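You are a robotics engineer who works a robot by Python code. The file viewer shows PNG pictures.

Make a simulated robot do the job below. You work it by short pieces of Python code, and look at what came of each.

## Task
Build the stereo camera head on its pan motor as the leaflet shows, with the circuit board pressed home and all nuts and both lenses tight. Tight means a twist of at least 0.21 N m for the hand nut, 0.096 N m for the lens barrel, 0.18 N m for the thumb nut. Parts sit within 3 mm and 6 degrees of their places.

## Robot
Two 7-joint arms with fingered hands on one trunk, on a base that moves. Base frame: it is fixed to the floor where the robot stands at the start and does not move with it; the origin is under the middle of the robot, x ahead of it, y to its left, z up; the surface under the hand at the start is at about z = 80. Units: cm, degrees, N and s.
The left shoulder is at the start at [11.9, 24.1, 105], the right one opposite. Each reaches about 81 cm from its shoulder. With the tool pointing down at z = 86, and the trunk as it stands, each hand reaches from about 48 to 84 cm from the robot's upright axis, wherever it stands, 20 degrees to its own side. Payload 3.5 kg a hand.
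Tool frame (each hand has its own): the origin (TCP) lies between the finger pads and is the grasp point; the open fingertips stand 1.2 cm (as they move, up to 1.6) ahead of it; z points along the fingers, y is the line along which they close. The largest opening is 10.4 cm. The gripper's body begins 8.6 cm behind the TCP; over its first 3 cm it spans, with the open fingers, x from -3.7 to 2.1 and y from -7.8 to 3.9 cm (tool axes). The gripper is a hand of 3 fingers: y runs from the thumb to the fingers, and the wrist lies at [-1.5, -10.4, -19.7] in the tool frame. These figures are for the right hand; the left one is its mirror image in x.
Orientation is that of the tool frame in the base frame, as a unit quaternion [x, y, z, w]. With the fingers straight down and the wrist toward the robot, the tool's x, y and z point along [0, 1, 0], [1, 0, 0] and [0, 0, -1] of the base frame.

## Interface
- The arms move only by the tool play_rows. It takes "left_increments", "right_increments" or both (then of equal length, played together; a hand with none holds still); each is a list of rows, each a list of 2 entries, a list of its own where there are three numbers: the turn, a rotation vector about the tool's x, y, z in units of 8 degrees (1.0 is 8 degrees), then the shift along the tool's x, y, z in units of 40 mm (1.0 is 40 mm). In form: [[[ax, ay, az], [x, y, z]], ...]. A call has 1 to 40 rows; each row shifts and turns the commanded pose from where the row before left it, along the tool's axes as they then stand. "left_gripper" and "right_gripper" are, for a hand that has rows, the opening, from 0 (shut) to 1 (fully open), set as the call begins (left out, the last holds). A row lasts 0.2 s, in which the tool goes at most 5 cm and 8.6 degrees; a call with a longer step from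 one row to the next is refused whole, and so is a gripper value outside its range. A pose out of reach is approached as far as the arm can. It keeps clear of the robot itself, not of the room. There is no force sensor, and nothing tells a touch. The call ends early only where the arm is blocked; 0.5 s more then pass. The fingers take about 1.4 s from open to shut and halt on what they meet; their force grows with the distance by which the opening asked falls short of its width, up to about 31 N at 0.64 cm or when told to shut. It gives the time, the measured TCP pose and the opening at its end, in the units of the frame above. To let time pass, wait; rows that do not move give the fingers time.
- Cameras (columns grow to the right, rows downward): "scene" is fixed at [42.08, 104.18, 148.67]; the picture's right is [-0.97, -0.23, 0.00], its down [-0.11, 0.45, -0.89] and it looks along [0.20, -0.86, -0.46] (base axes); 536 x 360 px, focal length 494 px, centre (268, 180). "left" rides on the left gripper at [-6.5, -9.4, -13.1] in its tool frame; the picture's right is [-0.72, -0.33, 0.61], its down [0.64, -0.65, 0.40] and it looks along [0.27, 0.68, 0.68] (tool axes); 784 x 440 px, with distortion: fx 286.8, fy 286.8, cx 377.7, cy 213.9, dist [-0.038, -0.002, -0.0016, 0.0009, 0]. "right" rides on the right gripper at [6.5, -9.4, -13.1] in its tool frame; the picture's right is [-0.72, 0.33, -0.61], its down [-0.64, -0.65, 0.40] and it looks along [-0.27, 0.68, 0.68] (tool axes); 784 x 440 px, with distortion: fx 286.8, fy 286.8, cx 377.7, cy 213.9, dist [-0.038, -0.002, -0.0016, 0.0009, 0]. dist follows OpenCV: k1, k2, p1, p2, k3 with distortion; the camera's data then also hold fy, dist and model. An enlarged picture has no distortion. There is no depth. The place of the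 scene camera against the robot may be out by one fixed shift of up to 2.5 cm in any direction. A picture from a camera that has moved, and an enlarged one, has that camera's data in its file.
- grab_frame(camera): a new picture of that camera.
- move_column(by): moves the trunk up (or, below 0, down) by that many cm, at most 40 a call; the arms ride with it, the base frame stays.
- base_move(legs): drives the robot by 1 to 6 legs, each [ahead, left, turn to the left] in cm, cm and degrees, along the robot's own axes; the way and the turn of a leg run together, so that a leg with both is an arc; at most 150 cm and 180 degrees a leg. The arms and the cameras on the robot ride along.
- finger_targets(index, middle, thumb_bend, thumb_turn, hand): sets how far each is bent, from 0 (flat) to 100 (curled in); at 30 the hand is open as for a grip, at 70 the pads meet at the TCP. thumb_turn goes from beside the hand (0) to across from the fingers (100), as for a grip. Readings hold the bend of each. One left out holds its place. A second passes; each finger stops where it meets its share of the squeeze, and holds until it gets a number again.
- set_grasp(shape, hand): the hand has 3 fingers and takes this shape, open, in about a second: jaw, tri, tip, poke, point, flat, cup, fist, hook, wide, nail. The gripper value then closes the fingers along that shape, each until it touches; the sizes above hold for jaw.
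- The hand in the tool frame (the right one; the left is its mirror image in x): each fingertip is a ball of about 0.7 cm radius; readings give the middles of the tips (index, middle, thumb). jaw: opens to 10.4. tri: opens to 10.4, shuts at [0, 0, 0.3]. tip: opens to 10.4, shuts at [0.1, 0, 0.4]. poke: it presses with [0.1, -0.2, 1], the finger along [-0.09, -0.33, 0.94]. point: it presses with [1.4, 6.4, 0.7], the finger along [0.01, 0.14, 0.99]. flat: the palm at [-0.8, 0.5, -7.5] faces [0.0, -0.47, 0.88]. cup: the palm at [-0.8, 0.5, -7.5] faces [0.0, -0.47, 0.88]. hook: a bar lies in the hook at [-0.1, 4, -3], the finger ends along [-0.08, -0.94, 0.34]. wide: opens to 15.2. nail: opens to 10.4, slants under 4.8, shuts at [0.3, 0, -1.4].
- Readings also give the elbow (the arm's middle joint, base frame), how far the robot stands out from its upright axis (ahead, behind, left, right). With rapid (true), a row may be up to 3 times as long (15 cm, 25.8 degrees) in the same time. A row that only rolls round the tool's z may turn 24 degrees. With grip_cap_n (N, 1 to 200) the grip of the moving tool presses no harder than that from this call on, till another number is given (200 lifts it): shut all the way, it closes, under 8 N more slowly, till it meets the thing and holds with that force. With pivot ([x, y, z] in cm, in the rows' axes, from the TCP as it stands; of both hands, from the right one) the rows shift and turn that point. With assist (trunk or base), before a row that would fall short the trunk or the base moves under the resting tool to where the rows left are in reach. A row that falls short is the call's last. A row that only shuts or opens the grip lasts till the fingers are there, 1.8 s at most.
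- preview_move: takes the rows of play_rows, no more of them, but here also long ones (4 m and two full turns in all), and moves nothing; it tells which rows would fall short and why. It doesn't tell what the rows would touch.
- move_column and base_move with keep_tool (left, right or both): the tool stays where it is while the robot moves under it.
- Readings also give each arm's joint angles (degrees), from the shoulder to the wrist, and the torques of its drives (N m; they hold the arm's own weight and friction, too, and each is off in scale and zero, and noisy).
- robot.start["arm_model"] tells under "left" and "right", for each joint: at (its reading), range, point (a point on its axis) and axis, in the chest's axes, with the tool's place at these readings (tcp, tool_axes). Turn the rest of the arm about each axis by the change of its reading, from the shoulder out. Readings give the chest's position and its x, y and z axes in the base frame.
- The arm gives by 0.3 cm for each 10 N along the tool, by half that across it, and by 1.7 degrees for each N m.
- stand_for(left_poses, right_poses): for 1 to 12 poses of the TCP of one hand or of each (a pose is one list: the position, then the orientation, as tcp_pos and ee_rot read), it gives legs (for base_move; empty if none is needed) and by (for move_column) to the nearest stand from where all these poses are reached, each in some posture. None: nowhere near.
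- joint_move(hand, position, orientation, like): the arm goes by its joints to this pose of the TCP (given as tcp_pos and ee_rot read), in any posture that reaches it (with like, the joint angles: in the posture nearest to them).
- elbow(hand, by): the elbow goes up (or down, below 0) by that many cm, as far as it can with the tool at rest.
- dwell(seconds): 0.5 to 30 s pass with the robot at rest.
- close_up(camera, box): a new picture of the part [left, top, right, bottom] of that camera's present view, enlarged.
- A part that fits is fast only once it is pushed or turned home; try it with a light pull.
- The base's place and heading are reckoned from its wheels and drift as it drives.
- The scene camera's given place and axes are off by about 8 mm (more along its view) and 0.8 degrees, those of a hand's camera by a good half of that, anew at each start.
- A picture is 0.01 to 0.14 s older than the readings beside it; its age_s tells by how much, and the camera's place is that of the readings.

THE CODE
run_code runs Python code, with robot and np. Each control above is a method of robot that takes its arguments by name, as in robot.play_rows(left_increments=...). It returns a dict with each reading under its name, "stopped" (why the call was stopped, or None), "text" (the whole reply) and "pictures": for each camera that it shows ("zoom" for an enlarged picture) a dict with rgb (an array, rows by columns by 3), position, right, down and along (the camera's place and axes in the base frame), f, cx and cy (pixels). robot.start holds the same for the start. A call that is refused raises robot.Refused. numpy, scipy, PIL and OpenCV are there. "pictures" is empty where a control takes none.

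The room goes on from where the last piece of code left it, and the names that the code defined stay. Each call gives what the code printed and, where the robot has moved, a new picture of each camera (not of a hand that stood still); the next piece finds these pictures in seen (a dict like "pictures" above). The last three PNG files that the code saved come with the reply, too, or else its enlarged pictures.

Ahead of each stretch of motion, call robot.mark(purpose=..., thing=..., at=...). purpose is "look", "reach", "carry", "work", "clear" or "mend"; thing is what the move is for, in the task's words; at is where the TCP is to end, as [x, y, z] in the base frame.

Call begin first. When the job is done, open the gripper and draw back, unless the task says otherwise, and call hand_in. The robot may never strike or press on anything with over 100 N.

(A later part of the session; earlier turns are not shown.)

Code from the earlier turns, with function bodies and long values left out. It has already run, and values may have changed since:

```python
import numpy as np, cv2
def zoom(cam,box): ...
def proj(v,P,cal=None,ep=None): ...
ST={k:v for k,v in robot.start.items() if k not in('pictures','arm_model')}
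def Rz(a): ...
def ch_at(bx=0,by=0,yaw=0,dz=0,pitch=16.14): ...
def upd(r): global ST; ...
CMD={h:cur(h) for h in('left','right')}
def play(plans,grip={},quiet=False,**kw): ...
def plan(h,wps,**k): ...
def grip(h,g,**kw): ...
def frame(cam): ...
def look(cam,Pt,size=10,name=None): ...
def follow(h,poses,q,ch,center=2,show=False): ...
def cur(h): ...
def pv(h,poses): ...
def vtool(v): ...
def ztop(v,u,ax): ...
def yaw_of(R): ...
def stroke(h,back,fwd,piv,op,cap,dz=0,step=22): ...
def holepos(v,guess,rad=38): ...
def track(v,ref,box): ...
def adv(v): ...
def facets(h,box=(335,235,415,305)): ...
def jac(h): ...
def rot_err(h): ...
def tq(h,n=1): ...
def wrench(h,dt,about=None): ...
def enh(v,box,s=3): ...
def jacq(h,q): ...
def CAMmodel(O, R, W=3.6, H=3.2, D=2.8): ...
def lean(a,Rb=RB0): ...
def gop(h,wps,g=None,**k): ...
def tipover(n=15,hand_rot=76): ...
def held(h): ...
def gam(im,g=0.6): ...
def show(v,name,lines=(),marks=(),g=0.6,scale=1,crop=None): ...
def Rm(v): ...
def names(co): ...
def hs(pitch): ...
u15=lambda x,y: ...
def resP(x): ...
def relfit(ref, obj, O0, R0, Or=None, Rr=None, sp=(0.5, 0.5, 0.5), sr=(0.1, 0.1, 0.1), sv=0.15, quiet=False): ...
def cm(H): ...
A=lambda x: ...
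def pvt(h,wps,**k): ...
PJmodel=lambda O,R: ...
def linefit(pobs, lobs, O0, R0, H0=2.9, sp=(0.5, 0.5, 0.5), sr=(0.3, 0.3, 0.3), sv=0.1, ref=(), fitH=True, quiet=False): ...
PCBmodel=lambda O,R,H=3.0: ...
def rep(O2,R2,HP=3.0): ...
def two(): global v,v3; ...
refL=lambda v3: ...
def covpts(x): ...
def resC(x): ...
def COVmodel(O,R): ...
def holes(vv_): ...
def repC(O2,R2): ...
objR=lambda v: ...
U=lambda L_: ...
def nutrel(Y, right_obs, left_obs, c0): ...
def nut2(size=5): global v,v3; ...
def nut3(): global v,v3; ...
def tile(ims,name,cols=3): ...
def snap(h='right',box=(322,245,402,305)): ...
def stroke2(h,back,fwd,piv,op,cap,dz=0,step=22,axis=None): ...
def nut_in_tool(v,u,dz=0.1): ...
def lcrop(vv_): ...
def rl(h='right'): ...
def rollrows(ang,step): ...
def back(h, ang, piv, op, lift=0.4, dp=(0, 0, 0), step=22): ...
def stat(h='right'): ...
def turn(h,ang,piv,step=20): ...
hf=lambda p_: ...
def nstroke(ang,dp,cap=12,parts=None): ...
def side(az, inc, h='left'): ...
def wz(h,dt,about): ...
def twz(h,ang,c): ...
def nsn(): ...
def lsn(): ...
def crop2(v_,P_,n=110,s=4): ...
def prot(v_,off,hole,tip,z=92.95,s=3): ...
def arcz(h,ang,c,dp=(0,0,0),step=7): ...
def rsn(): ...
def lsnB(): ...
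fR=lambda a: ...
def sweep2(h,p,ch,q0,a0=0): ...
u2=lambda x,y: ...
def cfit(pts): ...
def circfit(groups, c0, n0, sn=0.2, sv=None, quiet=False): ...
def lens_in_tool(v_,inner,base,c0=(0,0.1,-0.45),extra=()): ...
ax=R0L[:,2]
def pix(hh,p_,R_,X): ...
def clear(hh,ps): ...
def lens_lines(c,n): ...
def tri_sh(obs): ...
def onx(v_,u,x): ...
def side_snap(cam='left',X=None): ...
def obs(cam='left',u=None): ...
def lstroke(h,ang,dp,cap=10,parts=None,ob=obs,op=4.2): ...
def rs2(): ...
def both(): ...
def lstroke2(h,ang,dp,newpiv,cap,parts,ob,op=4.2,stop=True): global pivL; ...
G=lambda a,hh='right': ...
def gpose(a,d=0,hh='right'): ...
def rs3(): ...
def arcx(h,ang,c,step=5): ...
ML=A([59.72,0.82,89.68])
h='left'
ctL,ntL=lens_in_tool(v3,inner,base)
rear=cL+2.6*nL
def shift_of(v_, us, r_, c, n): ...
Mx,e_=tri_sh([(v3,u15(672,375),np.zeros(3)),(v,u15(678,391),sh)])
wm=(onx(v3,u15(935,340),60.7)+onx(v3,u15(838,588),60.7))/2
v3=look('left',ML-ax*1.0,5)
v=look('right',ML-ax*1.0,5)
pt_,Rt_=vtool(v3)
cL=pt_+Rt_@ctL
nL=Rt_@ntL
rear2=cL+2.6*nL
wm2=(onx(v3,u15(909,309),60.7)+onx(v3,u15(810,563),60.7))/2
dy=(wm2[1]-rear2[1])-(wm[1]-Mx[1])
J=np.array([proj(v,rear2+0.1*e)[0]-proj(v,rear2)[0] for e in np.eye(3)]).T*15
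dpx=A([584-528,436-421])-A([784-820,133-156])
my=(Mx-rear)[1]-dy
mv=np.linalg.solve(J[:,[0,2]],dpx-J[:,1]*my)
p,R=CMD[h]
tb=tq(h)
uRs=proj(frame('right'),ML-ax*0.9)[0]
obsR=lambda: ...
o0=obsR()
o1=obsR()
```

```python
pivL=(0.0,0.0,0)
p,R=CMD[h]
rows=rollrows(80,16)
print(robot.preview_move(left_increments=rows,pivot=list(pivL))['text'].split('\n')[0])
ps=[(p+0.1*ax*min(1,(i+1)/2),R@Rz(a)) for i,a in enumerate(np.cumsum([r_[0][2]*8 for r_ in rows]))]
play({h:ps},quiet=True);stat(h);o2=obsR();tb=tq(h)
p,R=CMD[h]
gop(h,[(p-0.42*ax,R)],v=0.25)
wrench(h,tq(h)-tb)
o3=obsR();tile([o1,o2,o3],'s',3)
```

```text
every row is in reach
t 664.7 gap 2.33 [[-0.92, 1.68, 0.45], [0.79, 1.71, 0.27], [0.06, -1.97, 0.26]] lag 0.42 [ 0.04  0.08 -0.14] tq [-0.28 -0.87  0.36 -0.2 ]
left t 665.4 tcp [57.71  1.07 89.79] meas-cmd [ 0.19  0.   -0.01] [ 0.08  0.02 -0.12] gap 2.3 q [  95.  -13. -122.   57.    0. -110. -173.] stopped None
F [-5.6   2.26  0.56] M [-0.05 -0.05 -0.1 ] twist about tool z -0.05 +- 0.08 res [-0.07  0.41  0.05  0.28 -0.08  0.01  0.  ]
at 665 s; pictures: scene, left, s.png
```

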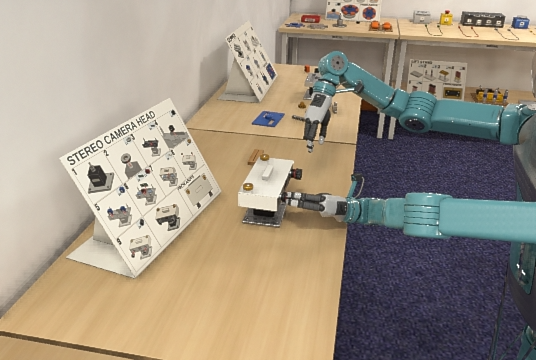

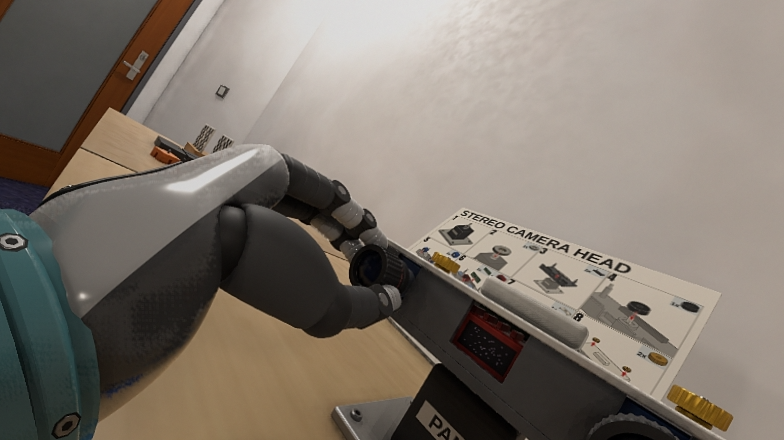

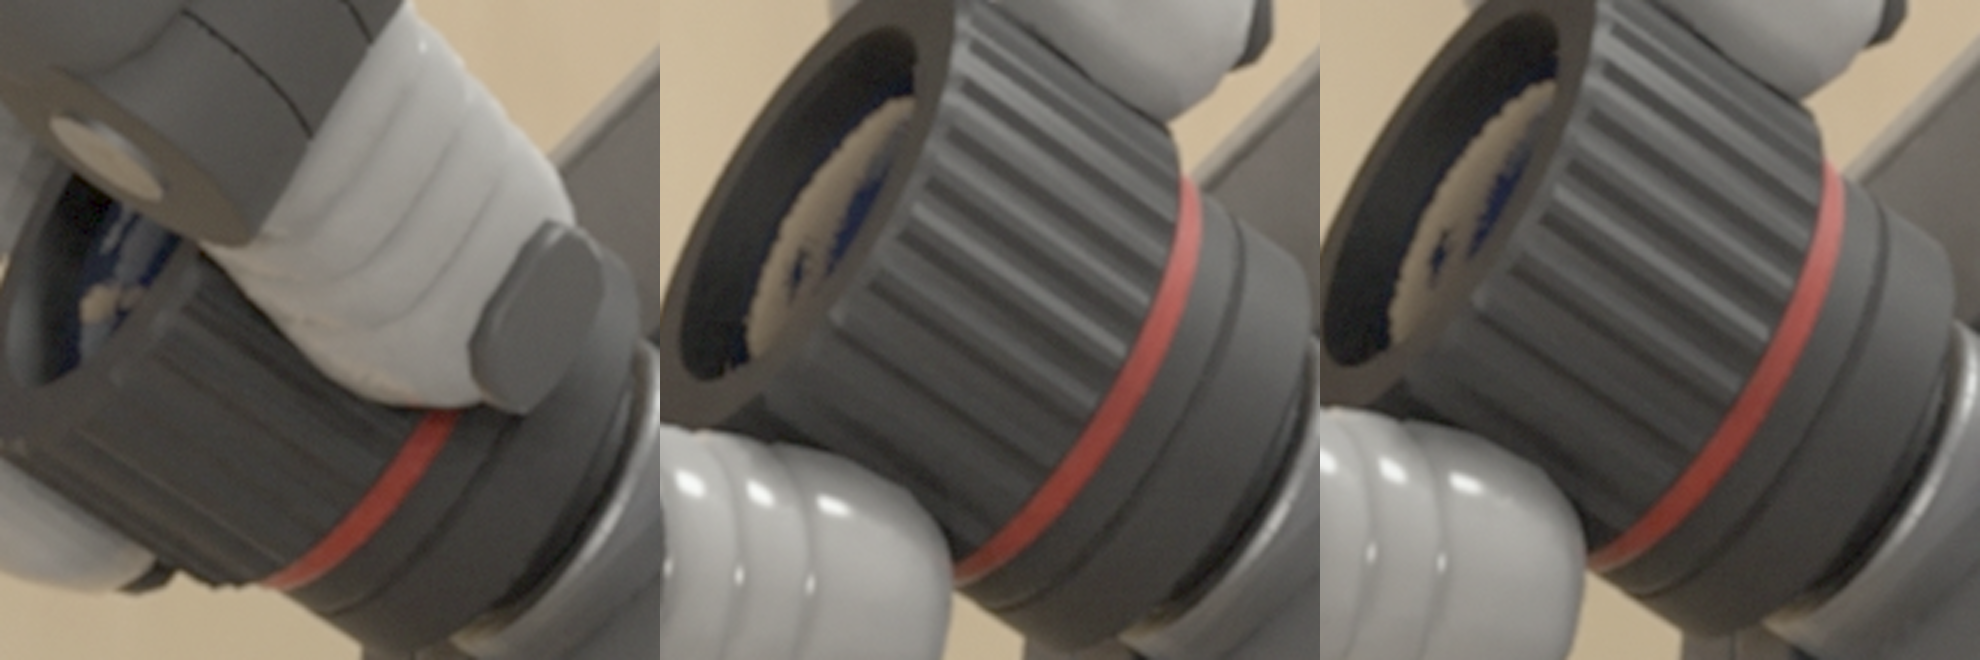

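```python
def ls2(): return cv2.resize(np.ascontiguousarray(gam(zoom('left',[378-53,268-30,378+53,268+30])['rgb'],.5)[:440,170:610]),(660,660))
uRs=proj(frame('right'),ML-ax*0.4)[0]
bothL=lambda:(obsR(),ls2())
oo=[]
lstroke2(h,190,0.3*ax,(-0.02,0.06,0),10,[186],bothL)
lstroke2(h,186,0.05*ax,pivL,10,[186],bothL)
tile([cv2.resize(o[0],(480,480)) for o in oo]+[cv2.resize(o[1],(480,480)) for o in oo],'s',4);print(ST['left_joint angles'])
```

```text
t 670.9 gap 2.34 [[-0.87, 1.65, 0.38], [0.9, 1.75, 0.42], [0.0, -2.05, 0.31]] lag -0.21 [0.03 0.06 0.07] tq [ 4.93 -0.26  1.03 -0.06]
t 673.6 gap 2.07 [[-0.86, 1.66, 0.35], [0.9, 1.75, 0.42], [0.02, -1.94, 0.32]] lag 0.45 [-0.14 -0.05  0.04] tq [ 0.16 -0.86  0.12 -0.14]
t 678.9 gap 2.43 [[-0.79, 1.78, 0.39], [0.82, 1.84, 0.43], [-0.05, -2.07, 0.34]] lag -0.05 [-0.04  0.05  0.12] tq [ 4.92 -0.24  0.89 -0.03]
t 681.7 gap 2.27 [[-0.79, 1.78, 0.39], [0.94, 1.75, 0.4], [-0.1, -1.98, 0.24]] lag 0.51 [-0.   -0.11  0.08] tq [-0.6  -0.54 -0.5  -0.18]
[92.5, -12.4, -116.6, 55.5, -3.3, -108.8, -172.9]
at 682 s; pictures: scene, left, s.png
```

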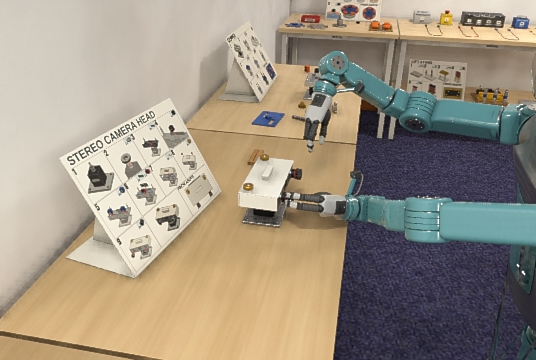

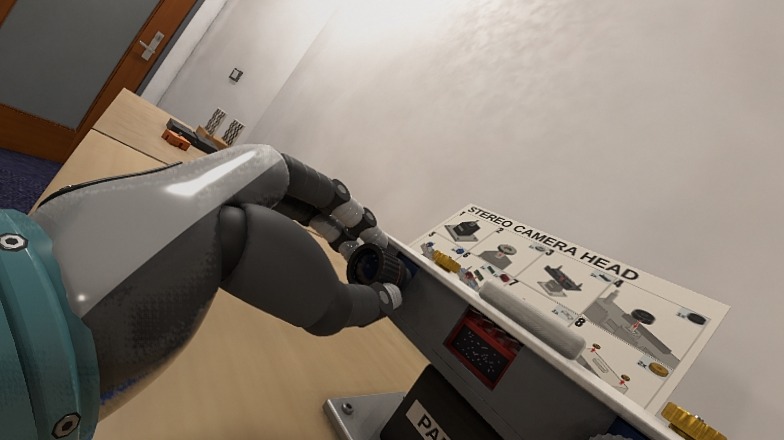

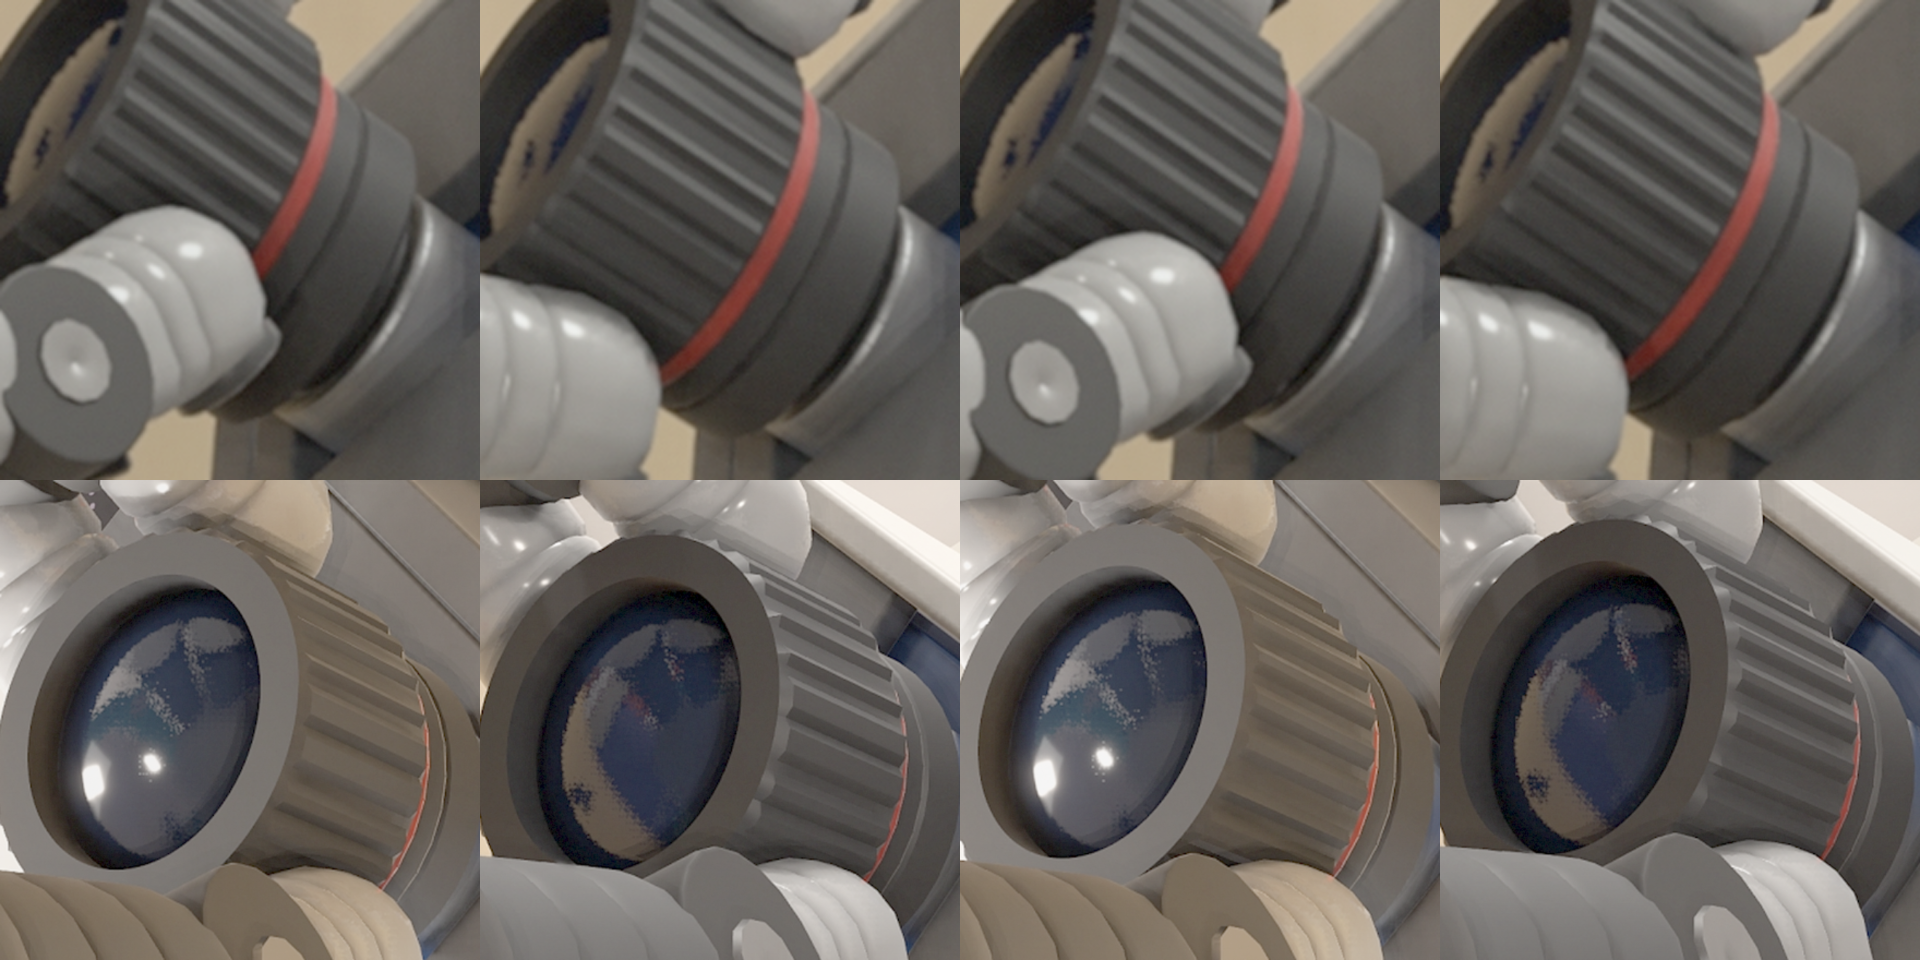

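```python
oo=[]
for i in range(3):
    lstroke2(h,186,0.02*ax,pivL,10,[186],bothL)
    if abs(ST[h+'_fingertips'][2][0])>0.3: break
tile([cv2.resize(o[0],(480,480)) for o in oo[1::2]]+[cv2.resize(o[1],(480,480)) for o in oo[1::2]],'s',len(oo)//2)
```

```text
t 687.0 gap 2.25 [[-0.98, 1.84, 0.43], [0.87, 1.91, 0.39], [-0.01, -1.87, 0.32]] lag 0.03 [-0.08  0.07  0.08] tq [ 5.01 -0.15  0.94 -0.07]
t 689.8 gap 2.36 [[-0.93, 1.81, 0.36], [0.89, 1.74, 0.38], [-0.12, -1.85, 0.27]] lag 0.36 [-0.08 -0.03  0.04] tq [ 0.04 -0.51 -0.75 -0.17]
t 695.2 gap 2.34 [[-0.85, 1.76, 0.4], [0.9, 1.83, 0.44], [0.03, -2.01, 0.28]] lag 0.12 [-0.06  0.12  0.06] tq [ 5.23 -0.22  0.89 -0.01]
t 697.8 gap 2.1 [[-0.85, 1.76, 0.4], [0.9, 1.67, 0.41], [-0.08, -2.0, 0.31]] lag -0.06 [-0.07 -0.14  0.08] tq [-0.22 -0.61 -0.27 -0.15]
t 703.3 gap 2.24 [[-0.92, 1.88, 0.4], [0.85, 1.88, 0.38], [0.0, -1.98, 0.28]] lag 0.28 [0.03 0.07 0.24] tq [ 5.16 -0.32  0.8  -0.04]
t 706.0 gap 2.14 [[-0.89, 1.82, 0.39], [0.93, 1.87, 0.46], [-0.02, -1.93, 0.29]] lag 0.19 [-0.13 -0.02  0.12] tq [ 0.07 -0.78 -0.32 -0.09]
at 706 s; pictures: scene, s.png
```

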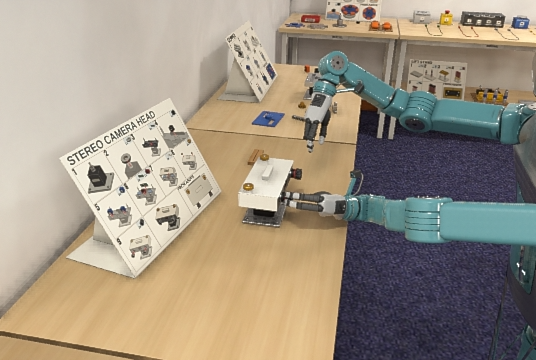

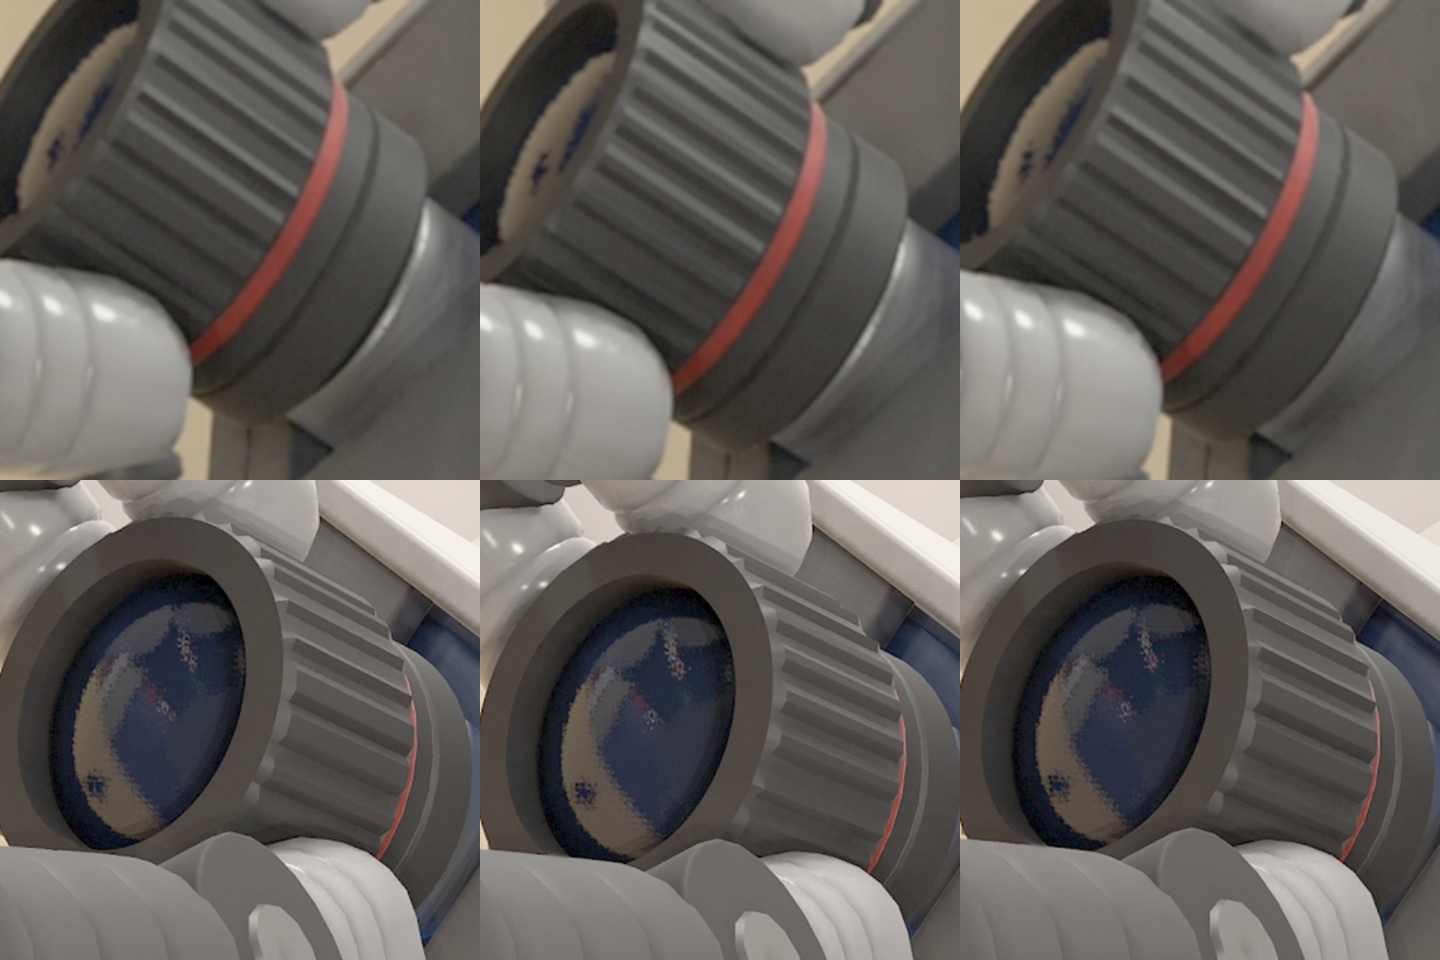

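```python
oo=[]
back(h,186,pivL,4.2,lift=0,dp=(0,0,0))
grip(h,0,grip_cap_n=13,quiet=True)
if ST[h+'_finger_gap']>3.0: grip(h,0,grip_cap_n=13,quiet=True)
stat(h);oo.append(bothL());tot=0
for a in (85,34,34,33):
    turn(h,a,pivL,20);tot+=a;oo.append(bothL())
    ft=A(ST[h+'_fingertips'])
    if ft[2,0]<-0.2 or abs(ft[0,1]-ft[1,1])>0.35: break
print(tot)
tile([cv2.resize(o[0],(400,400)) for o in oo]+[cv2.resize(o[1],(400,400)) for o in oo],'s',len(oo))
```

```text
t 712.1 gap 2.35 [[-0.87, 1.74, 0.4], [0.93, 1.91, 0.4], [0.02, -1.82, 0.31]] lag 0.03 [-0.04  0.13  0.15] tq [ 5.4  -0.15  0.91  0.01]
t 713.8 gap 2.33 [[-0.89, 1.82, 0.31], [0.93, 1.84, 0.33], [-0.1, -1.92, 0.36]] lag -0.19 [0.27 0.03 0.13] tq [ 1.9  -0.73 -0.08 -0.21]
t 714.9 gap 2.19 [[-0.91, 1.8, 0.4], [0.83, 1.71, 0.31], [-0.46, -1.83, 0.3]] lag -0.50 [ 0.19 -0.17  0.07] tq [ 1.71 -0.82 -0.34 -0.27]
119
at 715 s; pictures: scene, left, s.png
```

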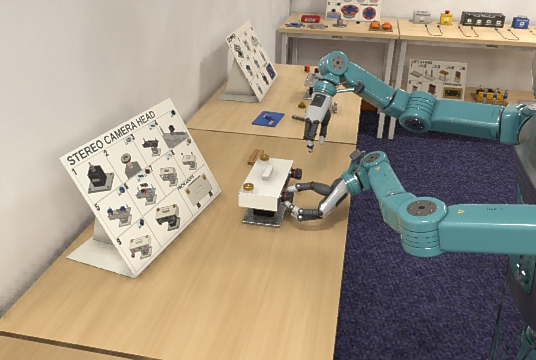

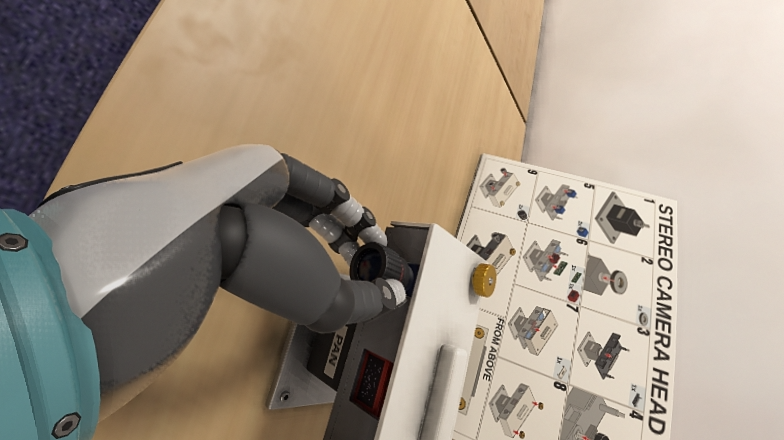

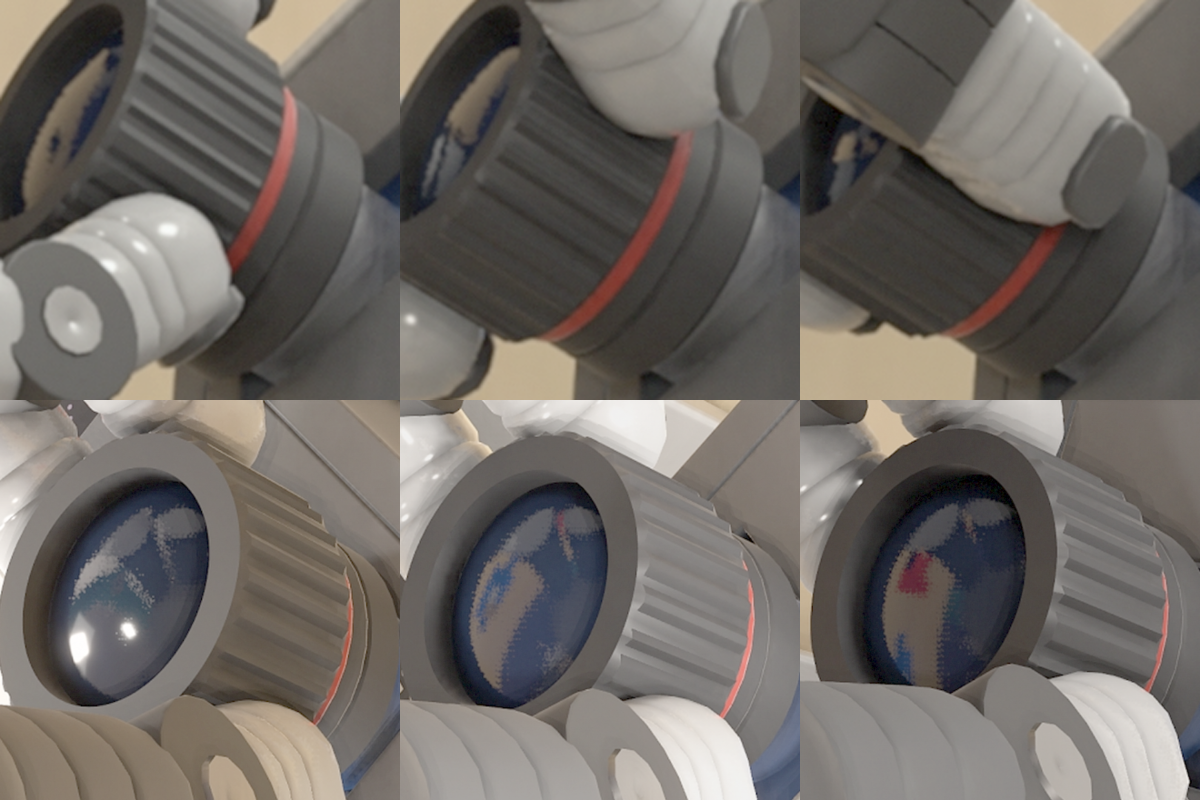

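```python
t1=tq(h);grip(h,4.4);wrench(h,t1-tq(h),about=cur(h)[0])
p,R=CMD[h]
gc=p+R@A(pivL)+0.2*ax;print(gc)
for a0 in (-130,-115,-100):
    wps=[(p-3.3*ax,R),(p-4*ax+[0,.5,1],fR(-30)),gpose(a0,3.8,'left'),gpose(a0,0,'left')]+[gpose(a,0,'left') for a in np.linspace(a0,-60,4)[1:]]
    ps=plan(h,wps,w=8.4,ease=False);print(a0,len(ps),follow(h,ps,ST['left_joint angles'],ch_at(-12.55))[:2]);pv(h,ps);clear(h,ps)
```

```text
left t 716.2 tcp [58.05  0.85 89.76] meas-cmd [ 0.12 -0.15 -0.07] [-0.31  0.18 -0.21] gap 4.46 q [  92.   -3.  -88.   73.   12. -100. -134.] stopped None
F [-0.06  1.81 -0.77] M [ 0.06  0.07 -0.18] twist about tool z 0.06 +- 0.08 res [-0.37  0.75  0.52  0.59 -0.04  0.04 -0.01]
[58.13  1.05 89.8 ]
-130 33 (array([101.22,   0.61, -68.39,  56.82,  59.57, -78.66, -58.66]), np.float64(4.84302861167913e-14))
every row is in reach
min z, max x [(87.8, 47.9), (91.0, 53.9), (85.3, 57.2), (85.3, 54.9), (87.0, 60.5), (89.1, 56.7), (89.0, 55.3)]
-115 29 (array([ 99.9 ,   0.05, -65.6 ,  56.82,  57.  , -79.98, -59.48]), np.float64(4.515113976512359e-14))
every row is in reach
min z, max x [(90.9, 47.9), (91.0, 53.8), (85.4, 57.2), (85.3, 54.8), (87.0, 60.5), (90.9, 56.7), (89.0, 55.2)]
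-100 26 (array([ 98.93,  -0.41, -63.5 ,  56.82,  55.06, -80.94, -60.15]), np.float64(4.73539323012415e-14))
every row is in reach
min z, max x [(93.3, 47.9), (91.0, 53.7), (85.4, 57.1), (85.3, 54.8), (87.0, 60.5), (91.5, 56.7), (89.0, 55.2)]
at 716 s; pictures: scene, left
```

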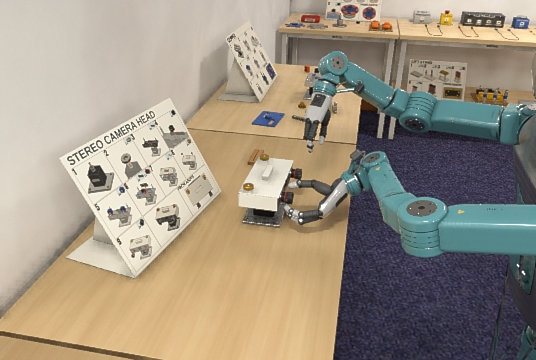

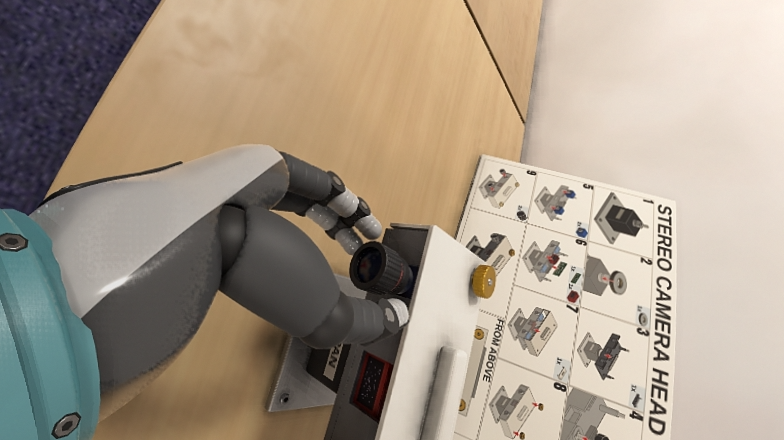

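```python
robot.mark(purpose='reach',thing='lens barrel',at=gpose(-125,0,'left')[0].round(1).tolist())
gop(h,[(p-3.4*ax,R)],v=1.5)
upd(robot.set_grasp(shape='tip',hand=h))
gop(h,[(p-4*ax+[0,.5,1],fR(-30)),gpose(-125,3.8,'left'),gpose(-125,1.8,'left')],g=4.6,v=1.5,w=8.2)
v3=look('left',gc,6);v=look('right',gc,6)
show(v3,'a',scale=1.5,g=.5,marks=[gc]);show(v,'b',scale=1.5,g=.5,marks=[gc]);print(ST['left_fingertips'])
```

```text
left t 717.5 tcp [54.64  0.91 89.74] meas-cmd [ 0.11 -0.17 -0.09] [-0.31  0.18 -0.21] gap 4.45 q [  91.   -1.  -88.   82.   12. -107. -131.] stopped None
left t 724.2 tcp [56.99  1.75 91.19] meas-cmd [ 0.04 -0.28 -0.05] [-0.24  0.29  0.09] gap 4.56 q [ 64.  12. -22.  79.  78. -57. -71.] stopped None
[[0.03, 2.93, 0.43], [0.99, -0.44, -4.64], [-0.06, -3.12, 0.34]]
at 724 s; pictures: scene, left, a.png, b.png
```

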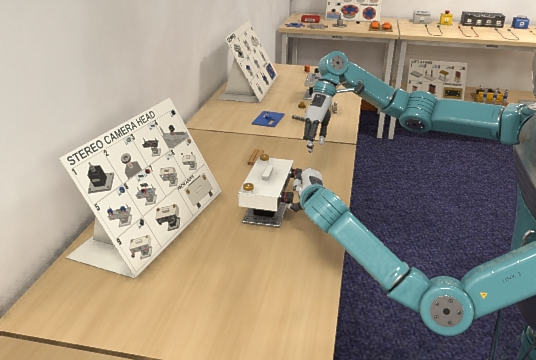

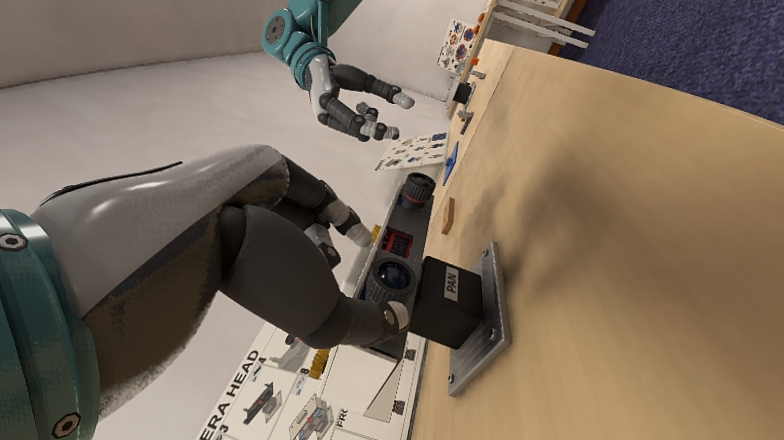

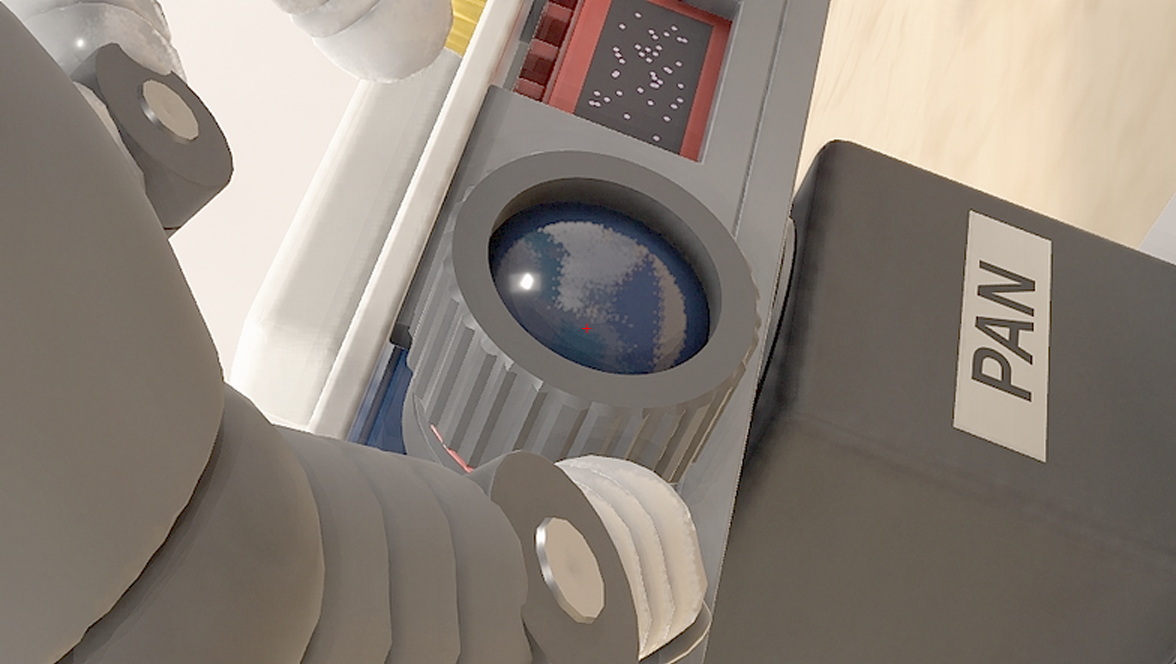

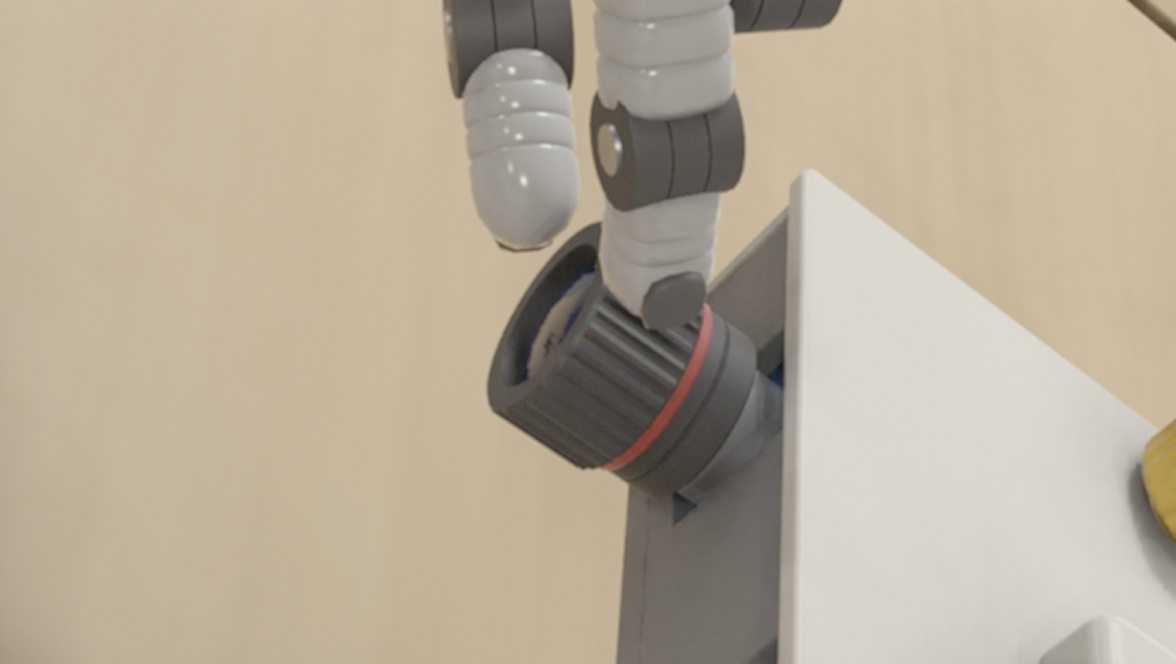

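```python
print(ST['left_elbow'])
inner=[(489,255),(497,215),(530,188),(580,177),(635,189),(685,222),(717,270),(722,315),(705,350),(665,372),(615,372),(560,353),(518,318),(496,285)]
outer=[(453,245),(465,198),(505,166),(570,150),(640,162),(700,196),(745,255),(757,315),(738,370),(680,404),(610,406),(540,378),(485,328),(460,282)]
c,n=circfit([(v3,U(inner),1.09,0),(v3,U(outer),1.43,0)],gc-0.7*ax,ax,sn=0.01)
pt_,Rt_=vtool(v3);gt=Rt_.T@(c+0.7*n-pt_);print('grip centre in tool',gt)
p,R=CMD[h];g2=p+R@gt;print(gc,g2)
assert np.linalg.norm(g2-gc)<0.7
gc=g2
robot.mark(purpose='work',thing='lens barrel',at=gpose(-125,0,'left')[0].round(1).tolist())
gop(h,[gpose(-125,0,'left')],g=4.2,v=0.8)
def ls3(): return cv2.resize(np.ascontiguousarray(gam(zoom('left',[376-53,272-30,376+53,272+30])['rgb'],.5)[:440,170:610]),(600,600))
ss=[ls3()];so=[obsR()]
grip(h,0,grip_cap_n=15,quiet=True)
if ST[h+'_finger_gap']>3.0: grip(h,0,grip_cap_n=15,quiet=True)
stat(h);ss.append(ls3());so.append(obsR())
for a in (7,7):
    play({h:arcx(h,a,gc)},quiet=True);stat(h);ss.append(ls3());so.append(obsR())
tile([cv2.resize(s_,(480,480)) for s_ in ss+so],'s',4)
```

```text
[23.54, 29.44, 87.11]
c [57.38  1.02 89.83] n [1.0, -0.024, 0.004] rms 0.011 sd [0.06 0.06 0.01] [0.42 0.42]
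grip centre in tool [ 0.06 -0.3   1.89]
[58.13  1.05 89.8 ] [58.07  1.37 89.83]
left t 725.2 tcp [57.85  1.31 89.98] meas-cmd [-0.05 -0.16 -0.08] [-0.    0.27  0.05] gap 4.25 q [ 66.  12. -26.  75.  82. -54. -74.] stopped None
t 727.4 gap 2.61 [[0.01, 1.93, 0.47], [0.96, -0.42, -5.62], [-0.05, -1.84, 0.2]] lag -0.06 [-0.11  0.09  0.13] tq [ 4.37  0.11  0.92 -0.01]
t 728.5 gap 2.58 [[0.01, 1.93, 0.47], [0.92, -0.34, -5.76], [-0.08, -2.02, 0.29]] lag -0.20 [0.   0.29 0.22] tq [ 4.09 -0.05  0.67 -0.06]
t 729.6 gap 2.47 [[0.0, 1.87, 0.37], [0.92, -0.34, -5.76], [-0.2, -2.0, 0.28]] lag -0.51 [0.03 0.31 0.16] tq [ 3.91 -0.21  0.6  -0.05]
at 730 s; pictures: scene, left, s.png
```

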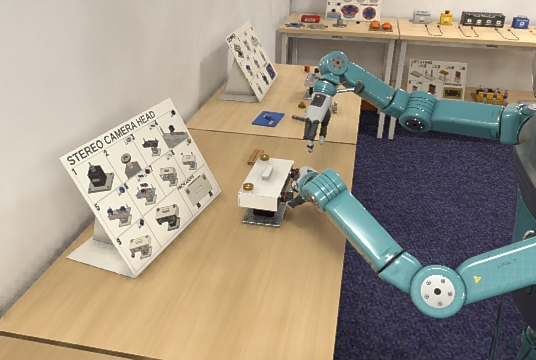

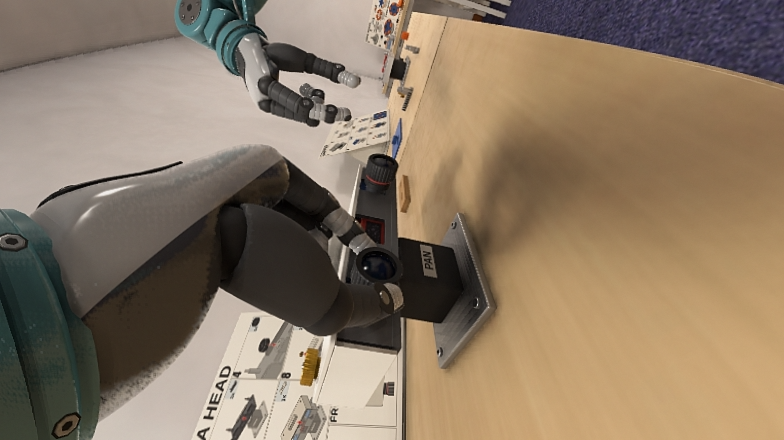

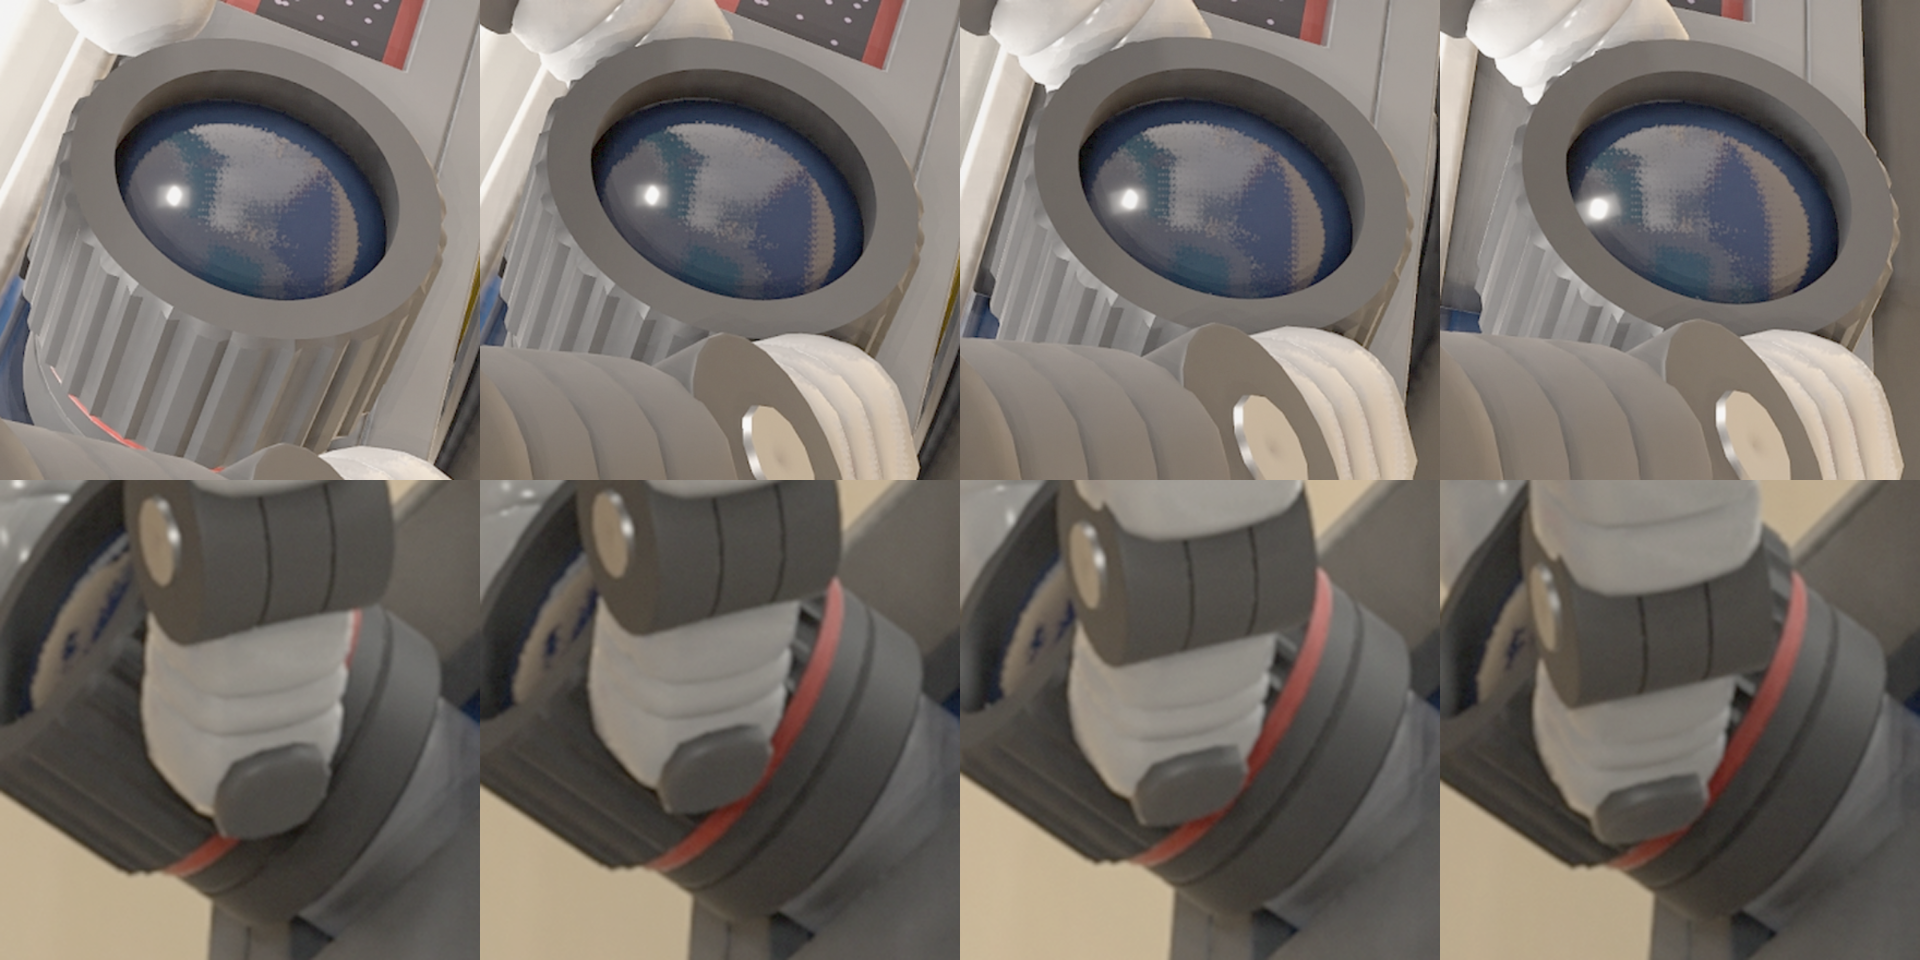

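```python
grip(h,0,grip_cap_n=20,quiet=True);stat(h);ss=[ls3()];so=[obsR()]
for a in (7,7):
    play({h:arcx(h,a,gc)},quiet=True);stat(h);ss.append(ls3());so.append(obsR())
tile(ss+[cv2.resize(s_,(600,600)) for s_ in so],'s',3)
```

```text
t 730.0 gap 2.47 [[0.0, 1.87, 0.37], [0.92, -0.34, -5.76], [-0.11, -1.93, 0.26]] lag -0.51 [0.04 0.29 0.16] tq [ 3.77 -0.18  0.47 -0.07]
t 731.1 gap 2.36 [[0.01, 1.9, 0.31], [0.92, -0.34, -5.76], [0.0, -1.87, 0.28]] lag -0.47 [ 0.26  0.19 -0.15] tq [ 2.9  -0.66  0.21 -0.07]
t 732.0 gap 2.37 [[0.01, 1.76, 0.28], [0.92, -0.34, -5.76], [0.02, -1.84, 0.24]] lag -0.42 [ 0.31  0.1  -0.28] tq [ 1.91 -0.84 -0.22 -0.09]
at 732 s; pictures: scene, left, s.png
```

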